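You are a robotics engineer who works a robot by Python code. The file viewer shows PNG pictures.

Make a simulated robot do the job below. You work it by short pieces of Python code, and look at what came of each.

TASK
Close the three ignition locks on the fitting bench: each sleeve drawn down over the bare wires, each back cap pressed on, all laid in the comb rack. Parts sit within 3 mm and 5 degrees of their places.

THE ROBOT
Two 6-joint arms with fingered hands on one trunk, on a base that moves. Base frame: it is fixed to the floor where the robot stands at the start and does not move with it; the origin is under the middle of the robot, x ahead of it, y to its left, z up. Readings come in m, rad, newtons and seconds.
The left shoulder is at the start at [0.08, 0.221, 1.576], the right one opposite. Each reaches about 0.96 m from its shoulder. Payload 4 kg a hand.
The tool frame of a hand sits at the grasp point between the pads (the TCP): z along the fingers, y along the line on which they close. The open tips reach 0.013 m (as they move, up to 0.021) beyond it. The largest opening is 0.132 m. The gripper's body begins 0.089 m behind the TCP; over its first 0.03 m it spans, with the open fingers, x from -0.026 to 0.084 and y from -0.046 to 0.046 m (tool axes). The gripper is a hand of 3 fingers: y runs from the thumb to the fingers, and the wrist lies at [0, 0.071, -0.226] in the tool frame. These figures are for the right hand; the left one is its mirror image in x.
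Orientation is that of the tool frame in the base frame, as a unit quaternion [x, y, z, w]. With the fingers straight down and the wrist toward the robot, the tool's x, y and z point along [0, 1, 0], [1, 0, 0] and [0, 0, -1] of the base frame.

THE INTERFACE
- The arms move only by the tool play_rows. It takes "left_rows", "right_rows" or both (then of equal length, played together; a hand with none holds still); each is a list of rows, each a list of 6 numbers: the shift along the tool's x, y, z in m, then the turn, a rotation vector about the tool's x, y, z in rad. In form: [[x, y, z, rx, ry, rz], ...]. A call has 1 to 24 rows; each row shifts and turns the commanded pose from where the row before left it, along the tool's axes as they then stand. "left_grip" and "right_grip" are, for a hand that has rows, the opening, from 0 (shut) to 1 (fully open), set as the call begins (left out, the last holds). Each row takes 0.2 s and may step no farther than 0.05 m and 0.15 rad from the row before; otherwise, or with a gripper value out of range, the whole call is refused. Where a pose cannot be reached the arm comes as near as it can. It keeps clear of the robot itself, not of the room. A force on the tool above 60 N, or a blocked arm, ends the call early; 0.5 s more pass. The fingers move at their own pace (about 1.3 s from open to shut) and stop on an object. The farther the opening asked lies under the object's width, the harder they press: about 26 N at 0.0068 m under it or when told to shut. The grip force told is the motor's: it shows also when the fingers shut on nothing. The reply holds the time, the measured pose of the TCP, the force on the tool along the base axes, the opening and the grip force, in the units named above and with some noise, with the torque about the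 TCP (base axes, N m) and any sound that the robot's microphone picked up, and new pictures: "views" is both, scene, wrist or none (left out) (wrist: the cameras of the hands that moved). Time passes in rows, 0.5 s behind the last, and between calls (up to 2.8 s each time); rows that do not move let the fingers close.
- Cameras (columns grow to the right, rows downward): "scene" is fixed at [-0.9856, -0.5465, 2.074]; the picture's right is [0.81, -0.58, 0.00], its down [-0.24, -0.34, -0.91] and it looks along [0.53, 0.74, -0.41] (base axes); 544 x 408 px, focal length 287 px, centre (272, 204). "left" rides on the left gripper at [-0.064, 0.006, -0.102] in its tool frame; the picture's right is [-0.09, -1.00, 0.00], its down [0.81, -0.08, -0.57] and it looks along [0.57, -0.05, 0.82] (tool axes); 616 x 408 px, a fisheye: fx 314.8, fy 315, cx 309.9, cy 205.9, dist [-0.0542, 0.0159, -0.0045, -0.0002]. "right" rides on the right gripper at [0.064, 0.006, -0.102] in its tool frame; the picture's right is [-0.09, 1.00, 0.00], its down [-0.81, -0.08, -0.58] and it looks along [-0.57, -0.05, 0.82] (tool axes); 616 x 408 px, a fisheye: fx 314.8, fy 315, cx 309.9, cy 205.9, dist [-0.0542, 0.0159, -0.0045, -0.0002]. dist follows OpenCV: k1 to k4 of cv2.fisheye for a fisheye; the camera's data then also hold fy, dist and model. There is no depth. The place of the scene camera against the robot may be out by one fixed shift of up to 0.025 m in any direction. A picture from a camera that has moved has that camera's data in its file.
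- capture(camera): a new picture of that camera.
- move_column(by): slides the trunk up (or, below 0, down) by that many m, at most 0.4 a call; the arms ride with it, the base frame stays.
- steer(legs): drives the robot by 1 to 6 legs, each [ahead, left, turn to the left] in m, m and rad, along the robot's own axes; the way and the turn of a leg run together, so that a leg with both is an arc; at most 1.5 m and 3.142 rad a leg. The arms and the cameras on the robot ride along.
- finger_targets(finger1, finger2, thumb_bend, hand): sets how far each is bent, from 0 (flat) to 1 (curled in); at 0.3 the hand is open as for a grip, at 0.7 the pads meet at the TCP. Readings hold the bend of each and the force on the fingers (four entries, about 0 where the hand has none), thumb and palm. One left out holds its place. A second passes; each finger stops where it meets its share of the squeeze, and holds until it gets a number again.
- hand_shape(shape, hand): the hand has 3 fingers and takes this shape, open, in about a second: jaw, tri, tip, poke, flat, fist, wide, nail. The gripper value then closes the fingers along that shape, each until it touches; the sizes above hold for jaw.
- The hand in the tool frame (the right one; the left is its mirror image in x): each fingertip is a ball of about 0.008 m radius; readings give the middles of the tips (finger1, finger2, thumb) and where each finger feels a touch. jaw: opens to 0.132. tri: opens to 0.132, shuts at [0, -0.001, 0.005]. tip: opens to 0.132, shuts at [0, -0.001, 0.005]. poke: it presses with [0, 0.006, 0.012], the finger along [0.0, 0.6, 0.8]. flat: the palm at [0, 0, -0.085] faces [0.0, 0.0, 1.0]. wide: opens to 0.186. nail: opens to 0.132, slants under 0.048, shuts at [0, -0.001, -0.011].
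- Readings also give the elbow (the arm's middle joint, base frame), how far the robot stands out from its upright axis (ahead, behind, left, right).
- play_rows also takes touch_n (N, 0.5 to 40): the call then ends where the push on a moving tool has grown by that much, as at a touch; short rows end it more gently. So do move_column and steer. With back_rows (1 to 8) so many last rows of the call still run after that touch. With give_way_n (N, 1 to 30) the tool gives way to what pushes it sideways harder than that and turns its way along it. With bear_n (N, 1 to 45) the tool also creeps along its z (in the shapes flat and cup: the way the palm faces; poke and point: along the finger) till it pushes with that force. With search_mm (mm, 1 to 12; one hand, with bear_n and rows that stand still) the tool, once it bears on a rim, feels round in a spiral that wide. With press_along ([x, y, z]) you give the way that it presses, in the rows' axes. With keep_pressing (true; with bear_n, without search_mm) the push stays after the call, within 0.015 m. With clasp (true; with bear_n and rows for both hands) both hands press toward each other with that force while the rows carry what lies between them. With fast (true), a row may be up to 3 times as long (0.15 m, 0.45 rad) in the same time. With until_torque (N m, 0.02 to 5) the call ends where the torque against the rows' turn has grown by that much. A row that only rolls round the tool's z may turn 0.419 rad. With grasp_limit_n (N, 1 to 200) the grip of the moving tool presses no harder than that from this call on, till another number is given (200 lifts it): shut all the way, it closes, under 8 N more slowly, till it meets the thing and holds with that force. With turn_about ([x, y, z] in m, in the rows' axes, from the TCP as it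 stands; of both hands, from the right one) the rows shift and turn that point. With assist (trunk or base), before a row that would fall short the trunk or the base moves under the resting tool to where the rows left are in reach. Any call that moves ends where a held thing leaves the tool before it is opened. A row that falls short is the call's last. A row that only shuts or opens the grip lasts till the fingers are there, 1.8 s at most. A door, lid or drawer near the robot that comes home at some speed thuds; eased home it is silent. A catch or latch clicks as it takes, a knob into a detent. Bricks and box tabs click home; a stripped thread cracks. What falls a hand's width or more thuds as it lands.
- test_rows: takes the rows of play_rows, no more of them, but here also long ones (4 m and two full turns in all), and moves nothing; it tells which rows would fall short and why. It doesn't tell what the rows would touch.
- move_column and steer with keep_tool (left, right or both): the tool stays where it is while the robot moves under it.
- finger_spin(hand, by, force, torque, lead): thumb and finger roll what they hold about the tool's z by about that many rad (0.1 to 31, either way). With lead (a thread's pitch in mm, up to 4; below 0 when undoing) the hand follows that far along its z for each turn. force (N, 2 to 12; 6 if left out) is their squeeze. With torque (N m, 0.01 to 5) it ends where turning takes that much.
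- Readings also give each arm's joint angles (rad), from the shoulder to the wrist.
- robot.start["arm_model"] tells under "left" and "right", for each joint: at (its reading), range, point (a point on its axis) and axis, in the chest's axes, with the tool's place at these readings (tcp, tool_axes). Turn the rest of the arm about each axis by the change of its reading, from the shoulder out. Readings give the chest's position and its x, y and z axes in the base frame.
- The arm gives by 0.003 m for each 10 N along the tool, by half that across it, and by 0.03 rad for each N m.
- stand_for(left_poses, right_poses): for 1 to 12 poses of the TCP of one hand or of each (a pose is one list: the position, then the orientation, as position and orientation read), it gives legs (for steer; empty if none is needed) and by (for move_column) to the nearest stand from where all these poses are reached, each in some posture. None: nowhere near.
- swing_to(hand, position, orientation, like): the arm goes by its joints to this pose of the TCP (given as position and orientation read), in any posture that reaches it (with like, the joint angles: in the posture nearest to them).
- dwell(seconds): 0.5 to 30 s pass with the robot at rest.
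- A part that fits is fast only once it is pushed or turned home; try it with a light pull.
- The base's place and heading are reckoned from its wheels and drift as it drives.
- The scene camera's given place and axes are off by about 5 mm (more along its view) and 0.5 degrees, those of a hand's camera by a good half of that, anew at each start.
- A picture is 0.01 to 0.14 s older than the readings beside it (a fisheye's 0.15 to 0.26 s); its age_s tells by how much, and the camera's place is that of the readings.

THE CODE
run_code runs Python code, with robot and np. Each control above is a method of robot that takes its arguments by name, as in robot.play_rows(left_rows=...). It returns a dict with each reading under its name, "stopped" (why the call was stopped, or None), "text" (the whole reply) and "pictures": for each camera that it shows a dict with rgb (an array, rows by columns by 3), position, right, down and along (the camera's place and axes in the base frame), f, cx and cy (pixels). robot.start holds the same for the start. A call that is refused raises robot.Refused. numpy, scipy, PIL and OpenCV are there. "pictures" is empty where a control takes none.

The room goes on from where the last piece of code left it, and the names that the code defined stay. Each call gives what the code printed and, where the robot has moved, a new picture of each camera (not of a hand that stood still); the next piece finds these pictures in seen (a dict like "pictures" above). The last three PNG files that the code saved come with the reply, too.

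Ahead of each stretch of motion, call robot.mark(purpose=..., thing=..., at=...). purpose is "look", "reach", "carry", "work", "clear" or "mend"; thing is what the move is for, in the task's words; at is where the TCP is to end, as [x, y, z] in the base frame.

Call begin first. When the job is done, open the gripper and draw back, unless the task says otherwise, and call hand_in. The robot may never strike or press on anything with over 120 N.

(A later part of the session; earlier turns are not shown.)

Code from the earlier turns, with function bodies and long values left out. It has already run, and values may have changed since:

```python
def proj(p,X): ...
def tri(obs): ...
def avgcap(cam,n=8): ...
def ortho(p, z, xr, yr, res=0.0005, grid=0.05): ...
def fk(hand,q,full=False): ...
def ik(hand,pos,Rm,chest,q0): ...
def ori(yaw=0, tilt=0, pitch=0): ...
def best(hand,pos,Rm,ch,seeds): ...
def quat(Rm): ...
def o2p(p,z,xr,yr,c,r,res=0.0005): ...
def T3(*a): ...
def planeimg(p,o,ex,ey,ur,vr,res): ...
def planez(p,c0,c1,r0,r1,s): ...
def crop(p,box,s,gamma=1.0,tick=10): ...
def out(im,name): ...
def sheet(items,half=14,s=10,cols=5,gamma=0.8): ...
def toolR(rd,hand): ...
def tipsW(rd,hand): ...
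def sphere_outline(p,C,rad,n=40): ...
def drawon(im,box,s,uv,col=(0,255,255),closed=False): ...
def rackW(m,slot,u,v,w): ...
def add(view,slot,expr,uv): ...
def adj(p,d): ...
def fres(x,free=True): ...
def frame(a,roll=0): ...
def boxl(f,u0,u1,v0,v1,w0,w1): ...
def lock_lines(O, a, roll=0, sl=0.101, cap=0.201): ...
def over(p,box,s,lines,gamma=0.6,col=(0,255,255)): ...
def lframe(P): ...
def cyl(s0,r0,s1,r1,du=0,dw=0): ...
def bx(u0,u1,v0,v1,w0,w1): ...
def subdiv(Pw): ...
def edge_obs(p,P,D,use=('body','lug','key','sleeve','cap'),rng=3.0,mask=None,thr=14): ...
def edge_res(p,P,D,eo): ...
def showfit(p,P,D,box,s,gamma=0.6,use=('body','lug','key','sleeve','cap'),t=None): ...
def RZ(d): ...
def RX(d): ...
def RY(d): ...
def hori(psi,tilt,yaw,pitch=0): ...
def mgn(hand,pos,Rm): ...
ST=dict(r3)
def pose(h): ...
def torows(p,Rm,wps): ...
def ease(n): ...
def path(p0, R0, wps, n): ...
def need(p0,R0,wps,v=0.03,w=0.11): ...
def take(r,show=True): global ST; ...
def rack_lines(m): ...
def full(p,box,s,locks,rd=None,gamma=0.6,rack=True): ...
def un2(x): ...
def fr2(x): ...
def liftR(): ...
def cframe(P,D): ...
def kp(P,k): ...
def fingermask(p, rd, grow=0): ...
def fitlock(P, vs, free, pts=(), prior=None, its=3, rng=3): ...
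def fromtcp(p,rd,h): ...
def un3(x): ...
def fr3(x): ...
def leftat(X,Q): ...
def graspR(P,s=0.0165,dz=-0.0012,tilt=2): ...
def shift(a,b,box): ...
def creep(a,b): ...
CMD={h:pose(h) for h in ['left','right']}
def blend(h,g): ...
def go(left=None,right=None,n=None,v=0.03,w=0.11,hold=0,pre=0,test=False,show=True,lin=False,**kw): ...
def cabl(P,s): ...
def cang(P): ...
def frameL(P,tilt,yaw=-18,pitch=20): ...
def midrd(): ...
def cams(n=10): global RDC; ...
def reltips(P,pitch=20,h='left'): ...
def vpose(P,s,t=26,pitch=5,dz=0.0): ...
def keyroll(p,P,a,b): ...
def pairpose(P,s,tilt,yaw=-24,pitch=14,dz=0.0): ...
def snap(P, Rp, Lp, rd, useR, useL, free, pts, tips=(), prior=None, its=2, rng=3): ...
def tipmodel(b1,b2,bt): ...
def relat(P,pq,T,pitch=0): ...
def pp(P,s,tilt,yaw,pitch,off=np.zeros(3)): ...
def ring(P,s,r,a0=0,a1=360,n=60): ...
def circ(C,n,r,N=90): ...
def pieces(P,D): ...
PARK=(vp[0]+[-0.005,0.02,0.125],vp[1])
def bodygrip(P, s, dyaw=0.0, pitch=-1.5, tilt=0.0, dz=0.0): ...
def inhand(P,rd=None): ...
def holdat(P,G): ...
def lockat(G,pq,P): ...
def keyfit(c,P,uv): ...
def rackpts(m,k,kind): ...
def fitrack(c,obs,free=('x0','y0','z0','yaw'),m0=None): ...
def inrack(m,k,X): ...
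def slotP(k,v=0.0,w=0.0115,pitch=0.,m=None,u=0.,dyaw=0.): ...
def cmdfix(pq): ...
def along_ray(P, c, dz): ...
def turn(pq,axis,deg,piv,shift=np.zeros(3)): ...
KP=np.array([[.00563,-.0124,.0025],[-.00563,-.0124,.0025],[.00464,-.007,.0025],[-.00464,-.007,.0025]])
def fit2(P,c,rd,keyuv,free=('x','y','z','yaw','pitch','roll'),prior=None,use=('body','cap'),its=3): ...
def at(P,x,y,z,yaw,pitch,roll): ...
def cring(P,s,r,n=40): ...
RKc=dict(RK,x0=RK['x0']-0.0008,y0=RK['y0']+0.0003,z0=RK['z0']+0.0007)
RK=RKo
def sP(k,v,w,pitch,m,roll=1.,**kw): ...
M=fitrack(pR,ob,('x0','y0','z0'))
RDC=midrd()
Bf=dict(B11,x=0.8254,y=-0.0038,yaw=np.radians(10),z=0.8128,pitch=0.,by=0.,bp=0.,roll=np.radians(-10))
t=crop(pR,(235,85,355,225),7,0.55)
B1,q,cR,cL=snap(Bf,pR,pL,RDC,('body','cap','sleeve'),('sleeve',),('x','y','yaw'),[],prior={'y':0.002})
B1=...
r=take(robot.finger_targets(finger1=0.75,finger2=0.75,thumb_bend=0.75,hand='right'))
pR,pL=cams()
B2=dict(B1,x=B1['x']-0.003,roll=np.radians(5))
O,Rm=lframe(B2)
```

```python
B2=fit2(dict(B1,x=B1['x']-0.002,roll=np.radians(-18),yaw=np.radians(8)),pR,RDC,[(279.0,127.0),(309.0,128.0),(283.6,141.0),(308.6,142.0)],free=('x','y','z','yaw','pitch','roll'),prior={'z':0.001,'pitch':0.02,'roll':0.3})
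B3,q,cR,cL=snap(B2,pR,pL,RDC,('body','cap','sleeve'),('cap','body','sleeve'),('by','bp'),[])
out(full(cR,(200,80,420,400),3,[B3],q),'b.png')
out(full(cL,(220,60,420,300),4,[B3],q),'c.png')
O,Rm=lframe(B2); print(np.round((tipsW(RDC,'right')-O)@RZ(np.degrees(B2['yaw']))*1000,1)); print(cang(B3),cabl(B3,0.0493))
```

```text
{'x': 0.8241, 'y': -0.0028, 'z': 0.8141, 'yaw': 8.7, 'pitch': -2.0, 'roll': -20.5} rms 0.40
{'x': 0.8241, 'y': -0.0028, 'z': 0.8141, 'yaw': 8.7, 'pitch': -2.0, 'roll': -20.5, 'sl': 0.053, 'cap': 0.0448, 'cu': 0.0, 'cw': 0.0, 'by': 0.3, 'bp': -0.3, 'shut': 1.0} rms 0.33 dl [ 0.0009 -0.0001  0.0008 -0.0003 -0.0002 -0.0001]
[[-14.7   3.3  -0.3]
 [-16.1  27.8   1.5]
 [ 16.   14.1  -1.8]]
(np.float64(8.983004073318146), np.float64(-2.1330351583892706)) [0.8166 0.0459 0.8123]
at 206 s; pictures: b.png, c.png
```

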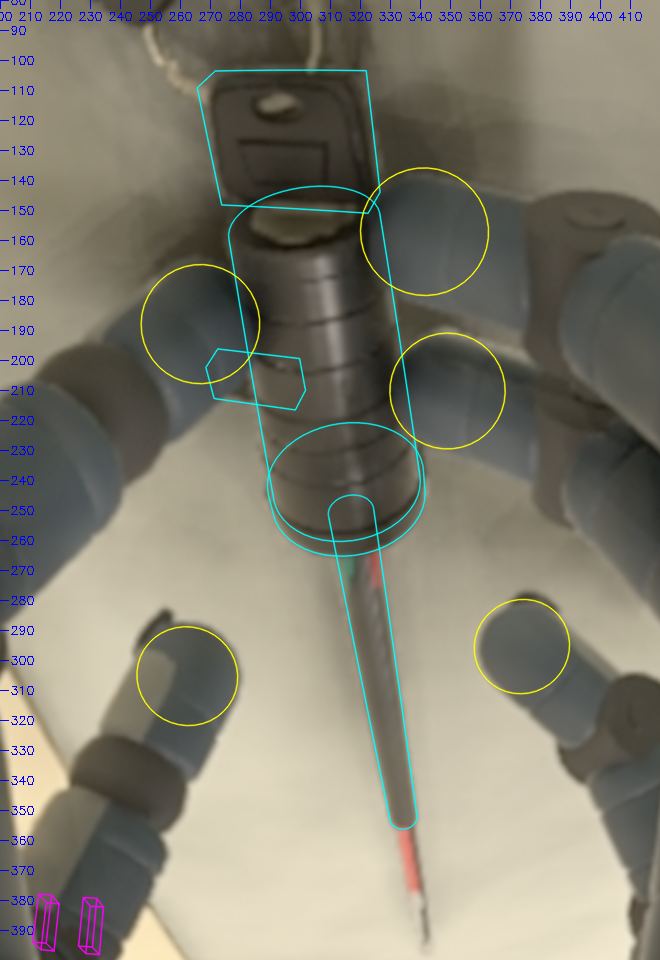

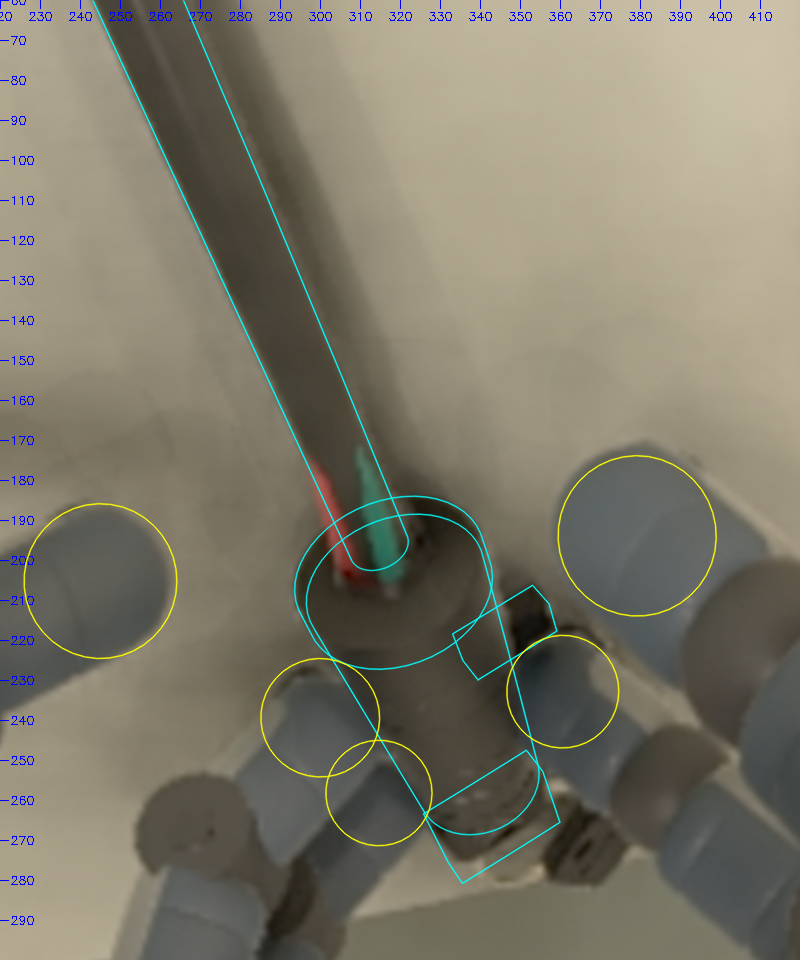

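```python
offL=np.array([0.0008,-0.0001,0.0005])
Bp=dict(B3,pitch=np.radians(-1.0),bp=0.,z=0.8140)
a=pp(Bp,0.0635,-15,-24,-1,offL-np.array([0,0,0.0012]))
print(np.round(a[0],4),mgn('left',*a),np.round(a[0]+np.array(ST['left_fingertips'])@a[1].T,4),np.round(a[0]+tipmodel(0.6,0.69,0.69)@a[1].T,4)[1:],cabl(Bp,0.0635))
robot.mark(purpose='reach',thing='back cap of lock B',at=a[0].tolist())
r=go(left=[a],n=4,touch_n=2.5)
print(np.round(tipsW(ST,'left'),4),r.get('left_touch'))
pR,pL=cams()
B4,q,cR,cL=snap(B3,pR,pL,RDC,('body','cap','sleeve'),('cap','body','sleeve'),('by','bp'),[])
print(np.round((tipsW(q,'left')-cabl(B4,0))@RZ(cang(B4)[0])*1000,1))
out(full(cR,(200,80,420,400),3,[B4],q),'b.png')
out(full(cL,(220,60,420,330),4,[B4],q),'c.png')
```

```text
[0.8151 0.0668 0.8167] 0.14113590249013175 [[0.7228 0.1046 0.8145]
 [0.7873 0.0609 0.8126]
 [0.8422 0.0588 0.8158]] [[0.8027 0.0566 0.8135]
 [0.8256 0.0631 0.8138]] [0.8145 0.0599 0.8129]
t 207.1 stopped: None ["left joints allow a turn about the tool's z of: [0.0, -1.047]"]
  left [0.8166, 0.0666, 0.816] F [0.1, -0.9, -0.4] T [0.01, 0.0, 0.01] gap 0.1136 grip 0.0 ff [0.0, 0.1, 0.0, 0.0, 0.0, 0.1] bend [0.04, 0.59, 0.59]
  right [0.8207, 0.0123, 0.8184] F [-0.2, 0.4, 2.2] T [-0.01, -0.05, -0.01] gap 0.0177 grip 15.0 ff [7.4, 7.0, 0.0, 0.0, 14.7, 0.1] bend [0.68, 0.66, 0.67]
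  err left [ 1.5 -0.2 -0.7] [ 0.19 -0.18 -0.24]
[[0.7244 0.1048 0.8136]
 [0.7888 0.0608 0.8118]
 [0.8436 0.0585 0.8151]] None
{'x': 0.8241, 'y': -0.0028, 'z': 0.8141, 'yaw': 8.7, 'pitch': -2.0, 'roll': -20.5, 'sl': 0.053, 'cap': 0.0448, 'cu': 0.0, 'cw': 0.0, 'by': 0.2, 'bp': -0.3, 'shut': 1.0} rms 0.31 dl [0.0003 0.0002 0.0014 0.0001 0.0001 0.0009]
[[-82.2 121.9   1.2]
 [-25.4  68.6  -0.7]
 [ 28.4  57.8   2.6]]
at 207 s; pictures: scene, left, b.png, c.png
```

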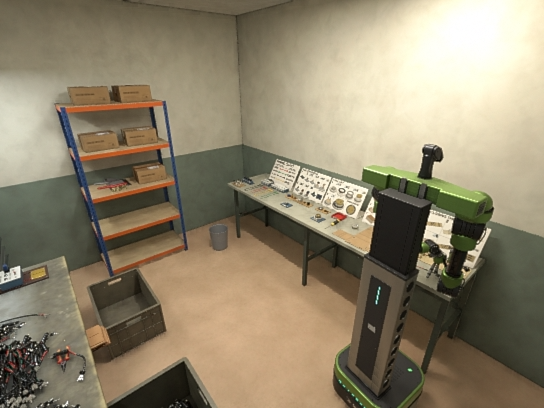

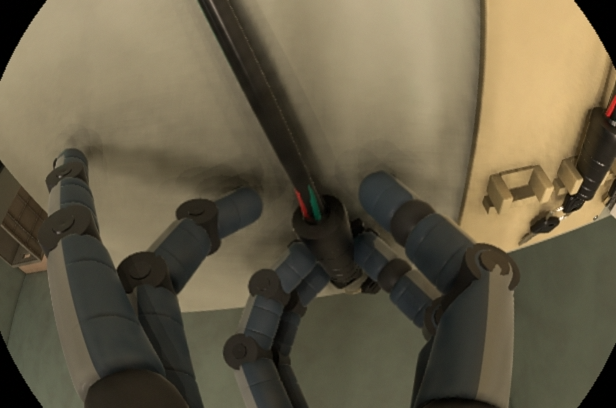

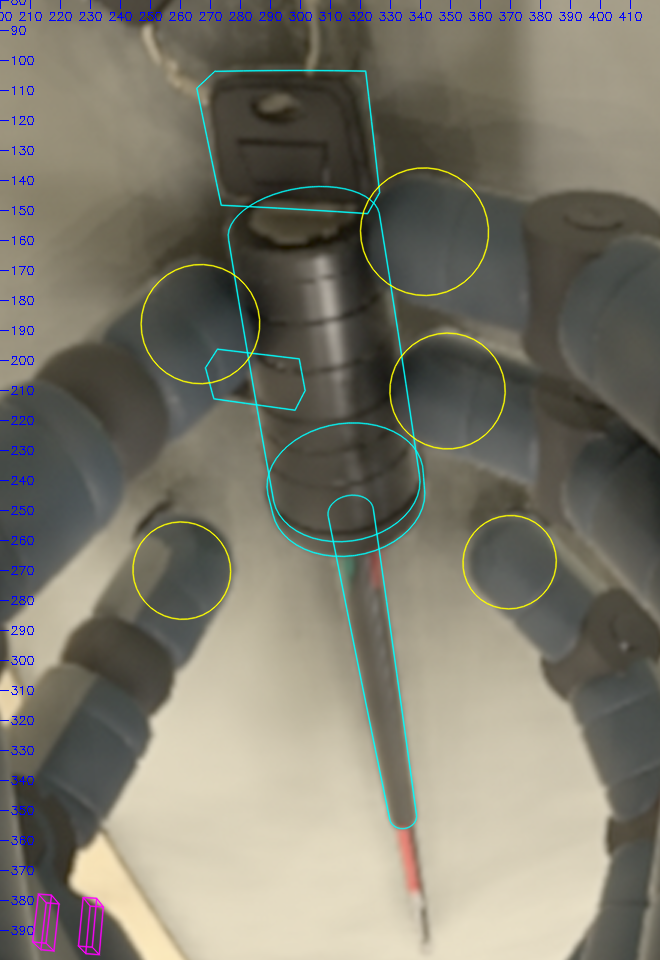

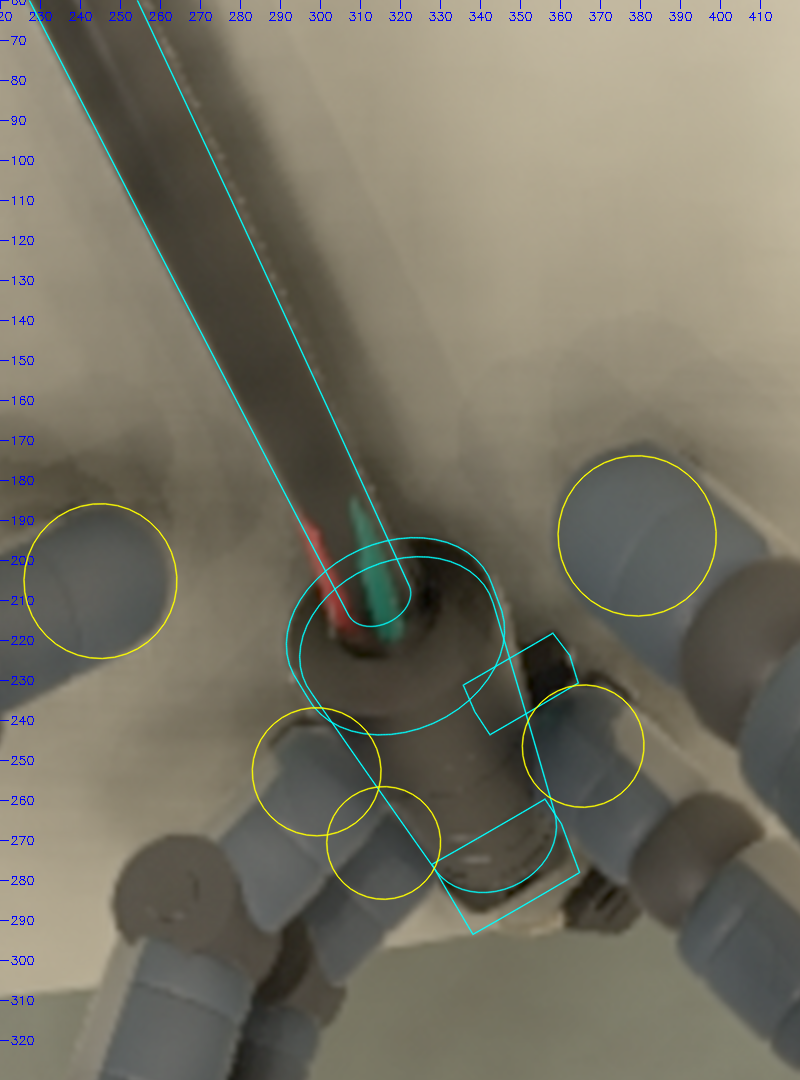

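```python
for yw in (-24,-27,-29):
    a=pp(Bp,0.060,-15,yw,0,offL); print(yw,mgn('left',*a),np.round((a[0]+np.r_[[ST['left_fingertips'][0]],tipmodel(0.6,0.687,0.693)[1:]]@a[1].T-cabl(Bp,0))@RZ(cang(Bp)[0])*1000,1).tolist())
r=take(robot.finger_targets(finger1=0.0,finger2=0.685,thumb_bend=0.693,hand='left'))
print(np.round(tipsW(ST,'left'),4),r.get('left_touch'))
pR,pL=cams()
B4,q,cR,cL=snap(B3,pR,pL,RDC,('body','cap','sleeve'),('cap','body','sleeve'),('by','bp'),[])
print(np.round((tipsW(q,'left')-cabl(B4,0))@RZ(cang(B4)[0])*1000,1))
out(full(cR,(240,180,400,340),5,[B4],q),'b.png')
out(crop(cL,(230,110,400,310),5,0.6),'c.png')
```

```text
-24 0.15712128304453854 [[-83.7, 118.3, -2.0], [-12.5, 58.7, -1.8], [11.1, 61.6, -1.1]]
-27 0.07199930719400038 [[-80.6, 122.4, -3.1], [-12.6, 59.3, -1.9], [11.1, 61.0, -0.9]]
-29 0.014400280029854162 [[-78.4, 125.1, -3.8], [-12.6, 59.7, -2.1], [11.2, 60.6, -0.8]]
t 208.2 stopped: None []
  left [0.8163, 0.0669, 0.8161] F [0.2, 0.6, -0.1] T [-0.02, 0.0, -0.01] gap 0.1016 grip 0.1 ff [0.0, 0.0, 0.1, 0.0, 0.0, 0.1] bend [0.0, 0.67, 0.69]
  right [0.8207, 0.0123, 0.8184] F [0.9, 0.3, 2.8] T [-0.02, -0.02, -0.03] gap 0.0177 grip 14.9 ff [7.4, 7.2, 0.0, 0.0, 14.7, 0.1] bend [0.68, 0.66, 0.67]
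[[0.7199 0.1073 0.8169]
 [0.8021 0.0569 0.8125]
 [0.8278 0.063  0.8126]] None
{'x': 0.8241, 'y': -0.0028, 'z': 0.8141, 'yaw': 8.7, 'pitch': -2.0, 'roll': -20.5, 'sl': 0.053, 'cap': 0.0448, 'cu': 0.0, 'cw': 0.0, 'by': 0.2, 'bp': -0.3, 'shut': 1.0} rms 0.20 dl [-0.0002 -0.      0.0002  0.0002  0.0001  0.0009]
[[-86.8 124.8   3.1]
 [-13.3  62.4  -1.4]
 [ 13.   64.5  -1.3]]
at 208 s; pictures: scene, left, b.png, c.png
```

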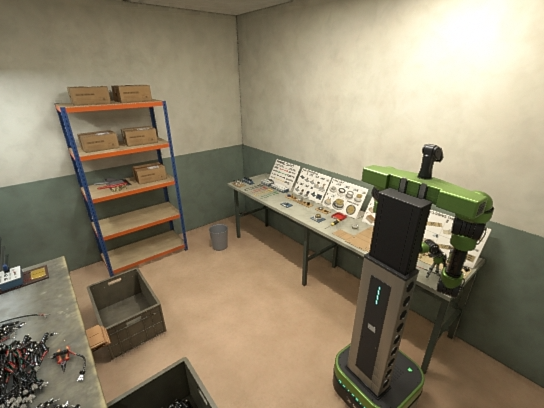

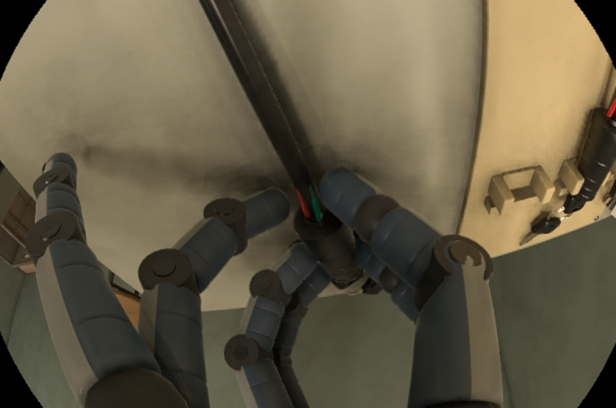

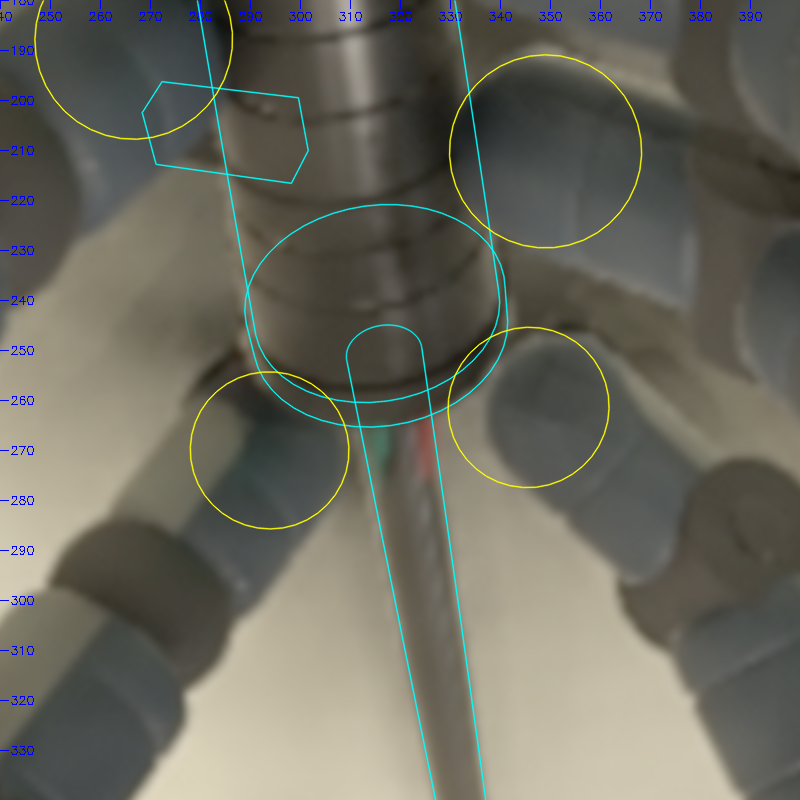

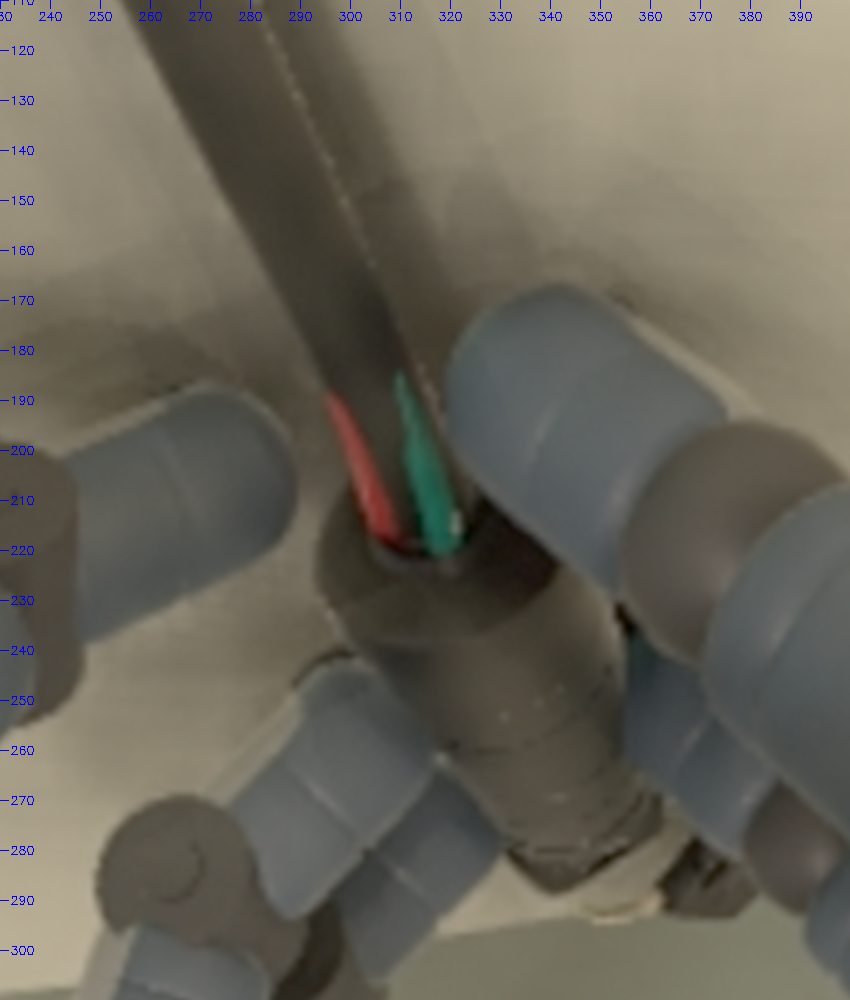

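```python
cdir=RZ(cang(B4)[0])[:,1]; ldir=RZ(cang(B4)[0])[:,0]
p0,Q0=CMD['left']; piv=tipsW(RDC,'left')[1:].mean(0)
a=turn((p0,Q0),[0,0,1],-2.0,piv,-cdir*0.0085+np.array([0,0,0.0008]))
print(np.round(a[0],4),mgn('left',*a))
robot.mark(purpose='work',thing='back cap of lock B, pressed on',at=(a[0]-cdir*0.006).tolist())
r=go(left=[a],n=5,touch_n=3)
print(np.round(tipsW(ST,'left'),4),r.get('left_touch'),r.get('right_touch'))
pR,pL=cams()
B5,q,cR,cL=snap(B4,pR,pL,RDC,('body','cap','sleeve'),('cap','body','sleeve'),('by','bp'),[])
print(np.round((tipsW(q,'left')-cabl(B5,0))@RZ(cang(B5)[0])*1000,1))
out(crop(cR,(240,90,400,320),4,0.55),'b.png')
out(crop(cL,(230,110,400,310),5,0.6),'c.png')
```

```text
[0.817  0.0584 0.8174] 0.1040481434699454
t 209.8 stopped: stopped in row 5 (left hand): the force on the tool changed by as much as was asked; the commanded pose now lies on the row's line, as far along as the tool got ["left joints allow a turn about the tool's z of: [0.0, -0.873]", "stopped in row 5 (left hand): the force on the tool changed by as much as was asked; the commanded pose now lies on the row's line, as far along as the tool got"]
  left [0.816, 0.0615, 0.8167] F [-1.0, 0.9, 0.0] T [-0.01, 0.0, -0.05] gap 0.101 grip 0.9 ff [0.0, 0.5, 0.0, 0.1, 1.0, 0.0] bend [0.0, 0.68, 0.7]
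  right [0.8209, 0.0113, 0.8184] F [0.4, -0.8, 0.0] T [0.04, -0.02, -0.05] gap 0.0177 grip 14.4 ff [7.5, 6.9, 0.1, 0.0, 14.2, 0.0] bend [0.68, 0.66, 0.67]
  err left [-1.   3.1 -0.7] [0.21 0.   0.47]
[[0.7205 0.1042 0.8178]
 [0.8024 0.0518 0.8142]
 [0.8252 0.0578 0.8128]] [None, [0.0177, 0.0068, 0.0069], [0.0068, -0.0111, 0.0047]] [[0.0109, 0.008, 0.0042], [-0.0125, 0.0104, 0.0054], [-0.0001, -0.0109, 0.0066]]
{'x': 0.8241, 'y': -0.0028, 'z': 0.8141, 'yaw': 8.7, 'pitch': -2.0, 'roll': -20.5, 'sl': 0.053, 'cap': 0.0448, 'cu': 0.0, 'cw': 0.0, 'by': 0.3, 'bp': -0.2, 'shut': 1.0} rms 0.26 dl [ 0.0008  0.0001 -0.0002 -0.0002 -0.0001 -0.0005]
[[-85.  121.9   3.4]
 [-12.3  57.3  -0.2]
 [ 11.2  59.7  -1.6]]
at 210 s; pictures: scene, left, b.png, c.png
```

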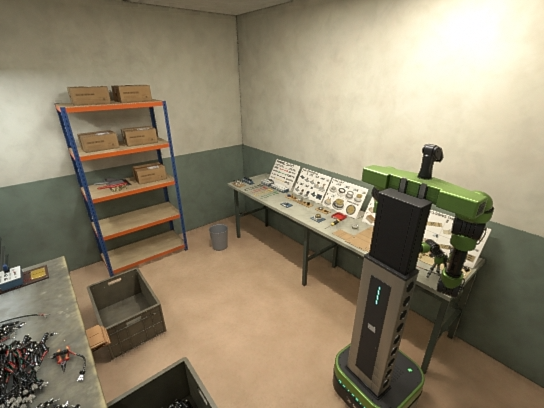

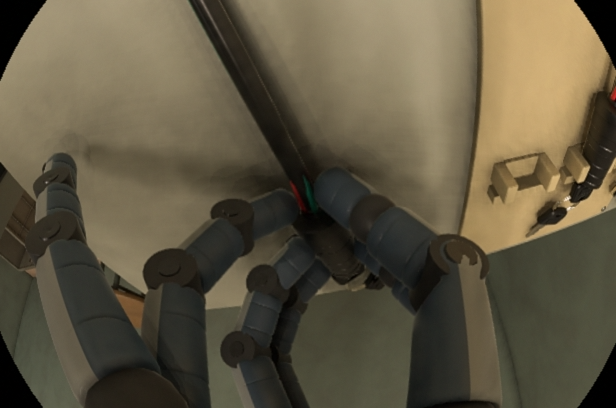

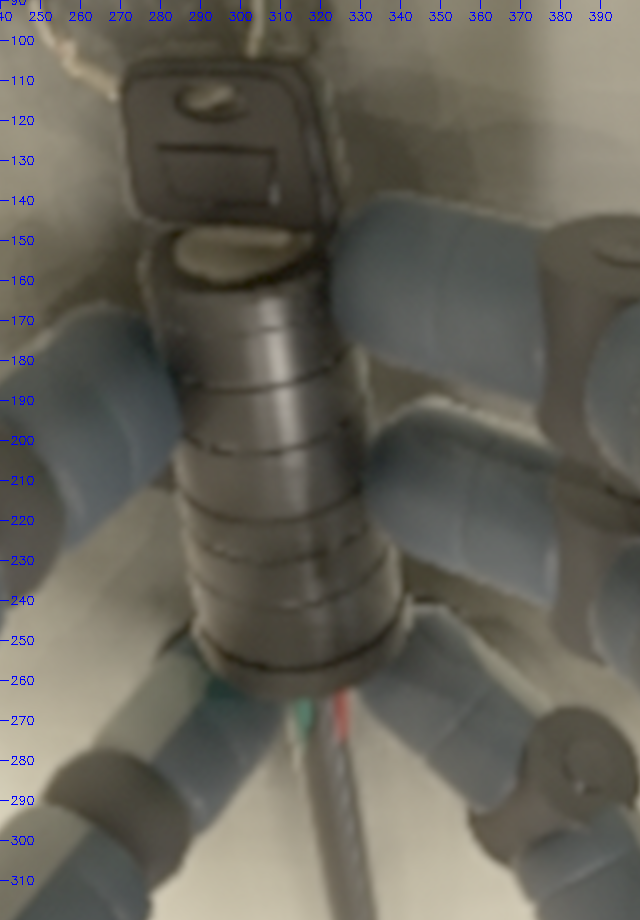

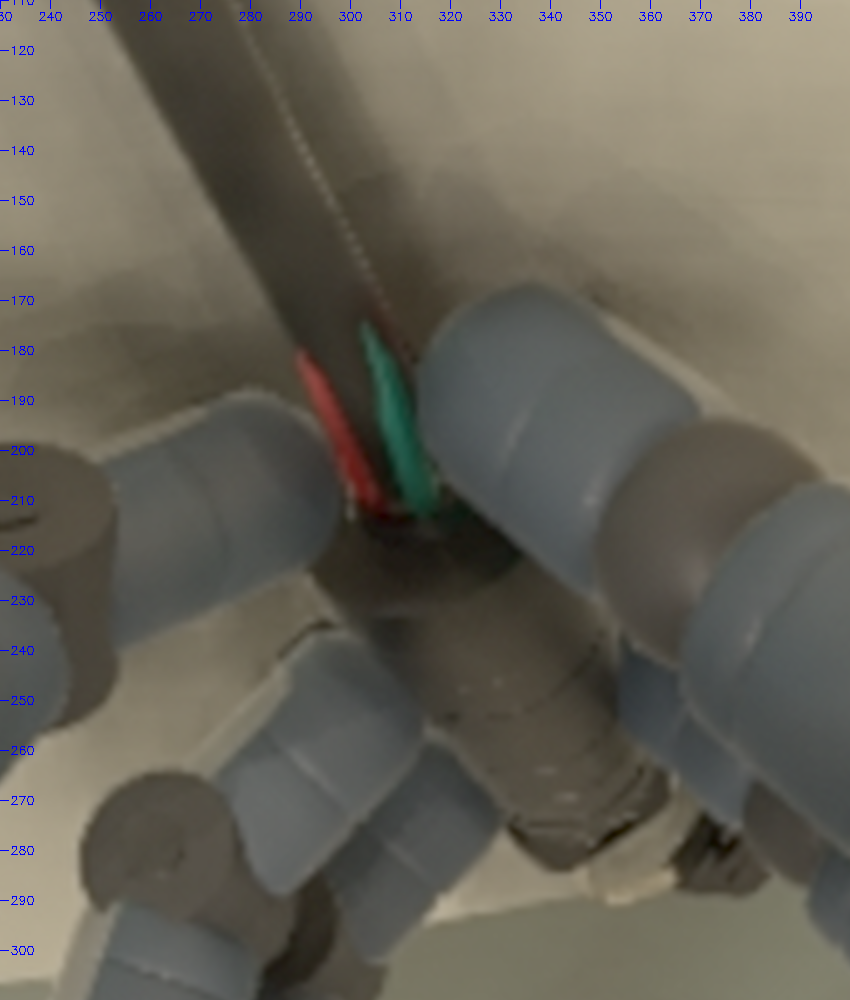

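```python
p0,Q0=CMD['left']
wp=[(p0-cdir*0.0011*i+np.array([0,0,min(0.0008,0.0002*i)]),Q0) for i in range(1,9)]
r=go(left=wp,lin=True,touch_n=11)
print(np.round(tipsW(ST,'left'),4),r.get('left_touch'),r.get('right_touch'))
pR,pL=cams()
out(crop(pR,(240,90,400,320),4,0.55),'b.png')
out(crop(pL,(230,110,400,310),5,0.6),'c.png')
```

```text
t 212.4 stopped: stopped in row 8 (left hand): the force on the tool changed by as much as was asked; the commanded pose now lies on the row's line, as far along as the tool got ["left joints allow a turn about the tool's z of: [0.0, -0.873]", 'heard: snap', "stopped in row 8 (left hand): the force on the tool changed by as much as was asked; the commanded pose now lies on the row's line, as far along as the tool got"]
  left [0.8185, 0.0565, 0.8174] F [2.2, 2.4, -0.6] T [0.0, 0.0, 0.02] gap 0.1002 grip 2.0 ff [0.1, 0.2, 0.0, 0.0, 3.2, 0.0] bend [0.0, 0.67, 0.69]
  right [0.8209, 0.0081, 0.8192] F [-0.6, -1.8, 0.4] T [-0.02, -0.02, 0.06] gap 0.0177 grip 14.5 ff [7.9, 7.5, 0.0, 0.0, 13.5, 0.0] bend [0.67, 0.67, 0.67]
  err left [ 1.1  3.7 -0.1] [ 0.19  0.12 -0.18]
[[0.7232 0.0994 0.8188]
 [0.8024 0.0474 0.8125]
 [0.8277 0.0527 0.8145]] [None, None, [0.0051, -0.0079, 0.0063]] [[0.0118, 0.0074, 0.0047], [-0.011, 0.009, 0.0049], [0.0002, -0.0112, 0.0074]]
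at 213 s; pictures: scene, left, b.png, c.png
```

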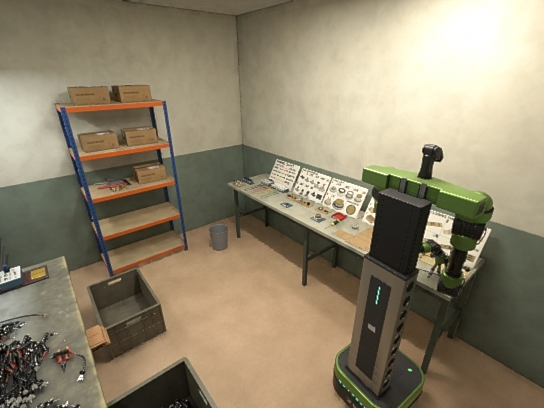

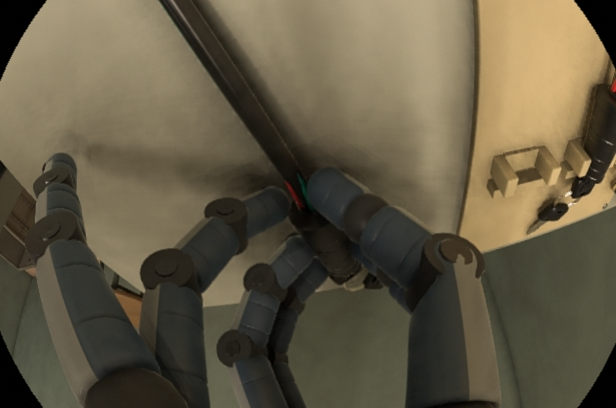

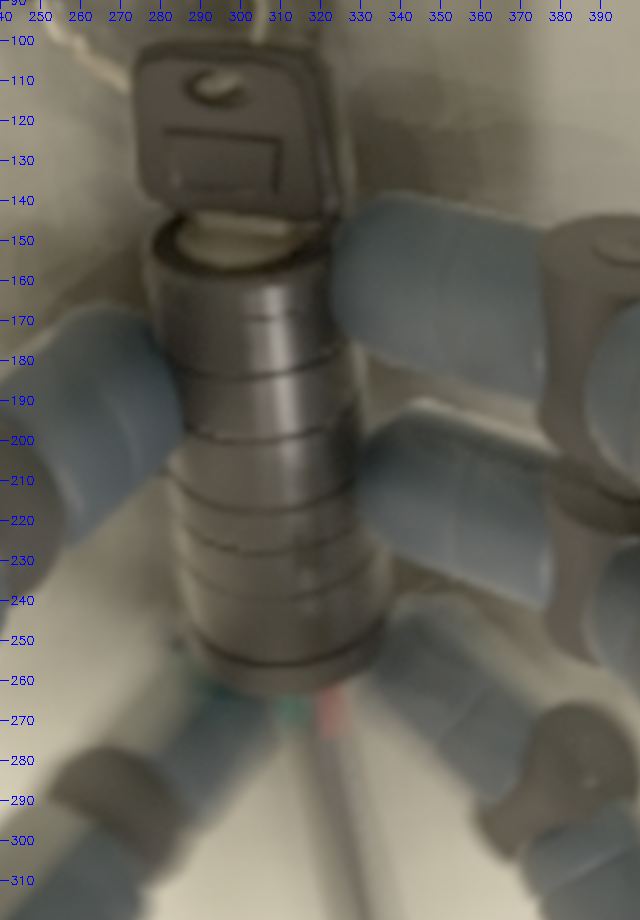

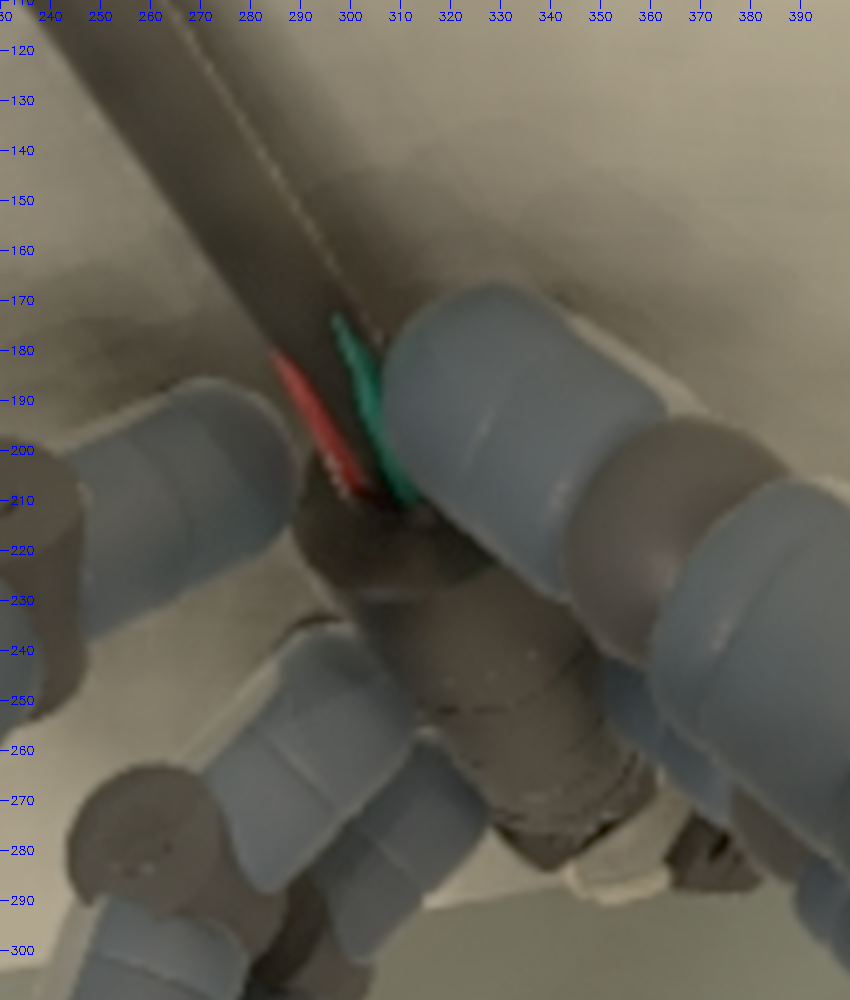

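```python
print(PARK if not isinstance(PARK,tuple) else (np.round(PARK[0],3),np.round(PARK[1],2)))
p0,Q0=CMD['left']; U3=np.array([0,0,1.])
w=[(p0+cdir*0.005+U3*0.001,Q0),(p0+cdir*0.009+U3*0.004,Q0),(p0+cdir*0.013+U3*0.013,Q0),(p0+cdir*0.018+U3*0.028,Q0)]
pk=PARK if isinstance(PARK,tuple) else (np.array(PARK),Q0)
rest=path(*w[-1],[(p0+cdir*0.035+U3*0.07,Q0),pk],7)
robot.mark(purpose='clear',thing='back cap of lock B',at=list(map(float,pk[0])))
r=go(left=w+rest,lin=True,left_grip=0.28)
pR,pL=cams()
out(crop(pR,(235,85,365,285),5,0.55),'a.png')
```

```text
(array([0.799, 0.161, 0.961]), array([[ 0.07, -0.99,  0.14],
       [-0.86, -0.13, -0.5 ],
       [ 0.51, -0.09, -0.85]]))
t 215.5 stopped: None ["left joints allow a turn about the tool's z of: [0.175, -1.396]"]
  left [0.7974, 0.1631, 0.9582] F [-0.4, 0.2, 0.5] T [-0.01, 0.0, -0.01] gap 0.0363 grip 0.1 ff [0.1, 0.0, 0.0, 0.0, 0.0, 0.0] bend [0.59, 0.59, 0.59]
  right [0.8209, 0.0086, 0.8192] F [0.8, 0.5, 2.6] T [0.0, -0.01, -0.05] gap 0.0176 grip 15.4 ff [8.3, 7.0, 0.0, 0.1, 14.9, 0.0] bend [0.67, 0.67, 0.67]
  err left [-2.   2.3 -2.3] [-0.22 -0.22 -0.03]
at 216 s; pictures: scene, left, a.png
```

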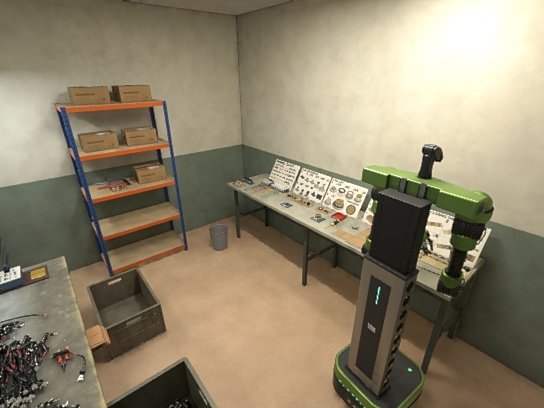

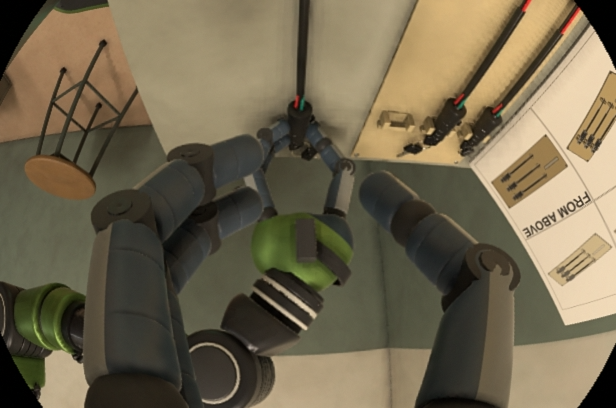

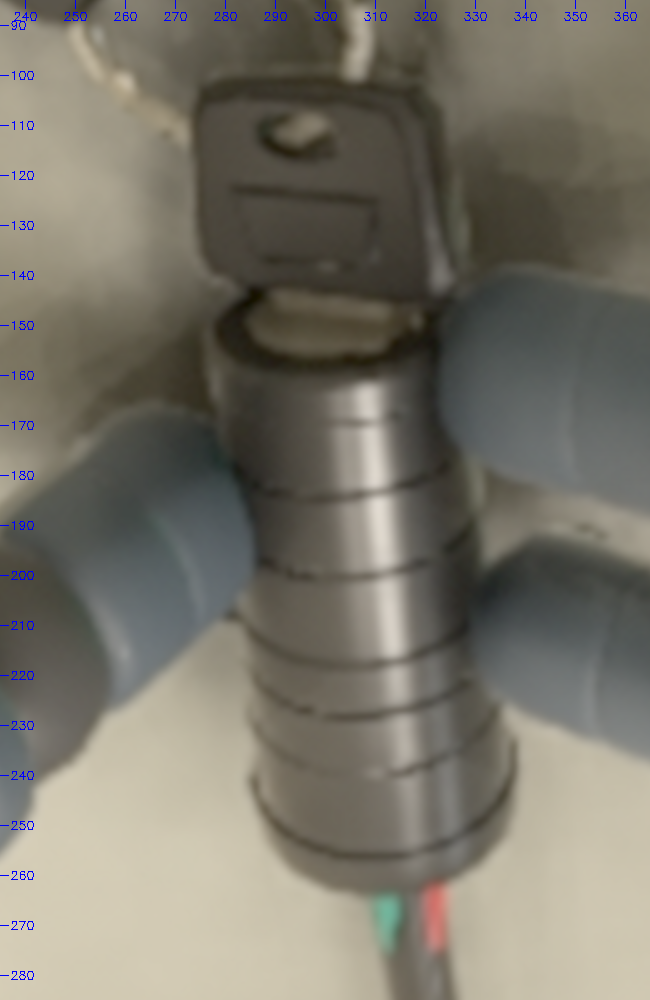

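```python
CMD['right']=(0.5*(CMD['right'][0]+pose('right')[0]) if False else CMD['right'][0],CMD['right'][1])
print(np.round(CMD['right'][0],4),np.round(pose('right')[0],4))
CMD['right']=pose('right')
pR,pL=cams()
B6=fit2(dict(B4,y=B4['y']-0.005,roll=np.radians(-26),yaw=np.radians(7),by=0.,bp=0.),pR,RDC,[(281.2,122.4),(310.4,125.4),(285.0,136.8),(309.2,139.2)],free=('x','y','z','yaw','pitch','roll'),prior={'z':0.001,'pitch':0.02,'roll':0.3})
O,Rm=lframe(B6); print(np.round((tipsW(RDC,'right')-O)@RZ(np.degrees(B6['yaw']))*1000,1),np.round(tipsW(RDC,'right'),4))
out(full(pR,(200,80,420,400),3,[B6],RDC),'b.png')
out(full(pL,(240,0,560,200),3,[B6],RDC),'c.png')
print(RK,RKc,M)
```

```text
[0.8204 0.0109 0.818 ] [0.8209 0.0086 0.8192]
{'x': 0.824, 'y': -0.007, 'z': 0.8148, 'yaw': 6.2, 'pitch': -1.6, 'roll': -25.1} rms 0.34
[[-14.5   3.7   0.1]
 [-16.9  27.6   2.1]
 [ 15.8  15.7  -1.6]] [[ 0.8093 -0.0048  0.8149]
 [ 0.8043  0.0187  0.8169]
 [ 0.8381  0.0104  0.8132]]
{'x0': np.float64(0.9714938466293247), 'y0': np.float64(0.036994814620180144), 'z0': np.float64(0.8063850195496666), 'yaw': np.float64(0.07170469105662365), 'p': np.float64(0.05234608958001138), 'g': np.float64(0.011268141276545443), 't': np.float64(0.005381959541995625), 'v0': np.float64(0.004721135663358824), 'v1': np.float64(0.016024838770276193), 'h': np.float64(0.014567881636555766), 'st': np.float64(0.0060101506656822755), 'sw': np.float64(0.016957368499565466), 'sh': np.float64(0.007248888606069424), 'v2': np.float64(0.21915196707894732), 'v3': np.float64(0.2283109102882857), 'fg': np.float64(0.005783770711287278), 'ft': np.float64(0.004843506675633213), 'fh': np.float64(0.018972692855776074)} {'x0': np.float64(0.9706938466293247), 'y0': np.float64(0.037294814620180146), 'z0': np.float64(0.8070850195496666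), 'yaw': np.float64(0.07170469105662365), 'p': np.float64(0.05234608958001138), 'g': np.float64(0.011268141276545443), 't': np.float64(0.005381959541995625), 'v0': np.float64(0.004721135663358824), 'v1': np.float64(0.016024838770276193), 'h': np.float64(0.014567881636555766), 'st': np.float64(0.0060101506656822755), 'sw': np.float64(0.016957368499565466), 'sh': np.float64(0.007248888606069424), 'v2': np.float64(0.21915196707894732), 'v3': np.float64(0.2283109102882857), 'fg': np.float64(0.005783770711287278), 'ft': np.float64(0.004843506675633213), 'fh': np.float64(0.018972692855776074)} {'x0': np.float64(0.9721697586240077), 'y0': np.float64(0.036833959315932405), 'z0': np.float64(0.80640352593862), 'yaw': np.float64(0.07170469105662365), 'p': np.float64(0.05234608958001138), 'g': np.float64(0.011268141276545443), 't': np.float64(0.005381959541995625), 'v0': np.float64(0.004721135663358824), 'v1': np.float64(0.016024838770276193), 'h': np.float64(0.014567881636555766), 'st': np.float64(0.0060101506656822755), 'sw': np.float64(0.016957368499565466), 'sh': np.float64(0.007248888606069424), 'v2': np.float64(0.21915196707894732), 'v3': np.float64(0.2283109102882857), 'fg': np.float64(0.005783770711287278), 'ft': np.float64(0.004843506675633213), 'fh': np.float64(0.018972692855776074)}
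at 216 s; pictures: b.png, c.png
```

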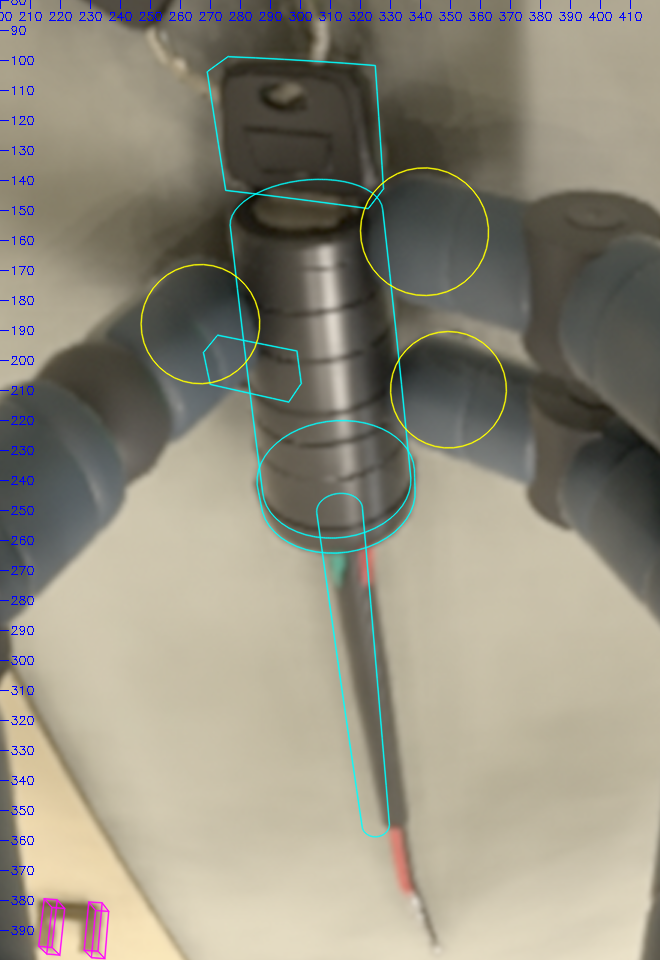

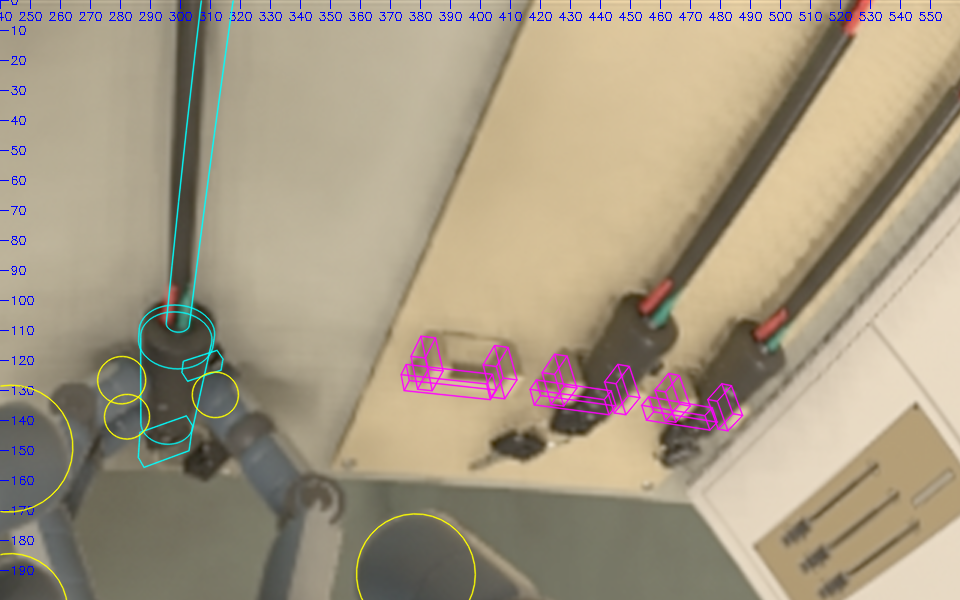

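```python
O,Rm=lframe(B6)
a=turn(CMD['right'],-Rm[:,1],12.5,O+Rm[:,1]*0.02,np.array([0,0,0.0003]))
print(np.round(a[0]+np.array(ST['right_fingertips'])@a[1].T,4),mgn('right',*a))
robot.mark(purpose='carry',thing='ignition lock B, rolled level on the bench',at=a[0].tolist())
r=go(right=[a],n=3)
print(np.round(tipsW(ST,'right'),4))
if r and r['stopped'] is None:
    robot.mark(purpose='clear',thing='ignition lock B',at=a[0].tolist())
    r=take(robot.finger_targets(finger1=0.648,finger2=0.628,thumb_bend=0.622,hand='right'))
    print(np.round(tipsW(ST,'right'),4),r.get('right_touch'))
pR,pL=cams()
out(crop(pR,(235,85,365,285),5,0.55),'a.png')
```

```text
[[ 0.8096 -0.0049  0.8121]
 [ 0.8041  0.0186  0.8135]
 [ 0.8379  0.0104  0.817 ]] 0.16302988754117376
t 216.7 stopped: None ["right joints allow a turn about the tool's z of: [2.094, 0.0]"]
  left [0.7977, 0.1632, 0.9583] F [0.5, -0.8, -0.6] T [0.02, -0.02, -0.03] gap 0.0363 grip 0.1 ff [0.1, 0.0, 0.0, 0.0, 0.0, 0.0] bend [0.59, 0.59, 0.59]
  right [0.8196, 0.0088, 0.8184] F [0.0, -0.8, 0.9] T [0.05, -0.01, 0.0] gap 0.0176 grip 15.1 ff [7.9, 7.2, 0.1, 0.0, 14.6, 0.1] bend [0.67, 0.67, 0.67]
  err right [-0.3  0.3 -0.7] [ 0.14  0.06 -0.2 ]
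[[ 0.8092 -0.0045  0.8114]
 [ 0.8038  0.019   0.8128]
 [ 0.8377  0.0107  0.8163]]
t 218.0 stopped: None []
  left [0.7977, 0.1633, 0.9583] F [0.9, -0.6, 0.3] T [0.0, 0.04, -0.01] gap 0.0363 grip 0.0 ff [0.1, 0.1, 0.1, 0.0, 0.1, 0.1] bend [0.59, 0.59, 0.59]
  right [0.8198, 0.009, 0.8183] F [0.5, -1.0, -0.6] T [0.05, -0.02, 0.02] gap 0.0275 grip 0.1 ff [0.0, 0.0, 0.0, 0.1, 0.1, 0.0] bend [0.64, 0.62, 0.62]
[[ 0.8047 -0.0045  0.8095]
 [ 0.7995  0.0191  0.8096]
 [ 0.843   0.0122  0.819 ]] None
at 218 s; pictures: scene, right, a.png
```

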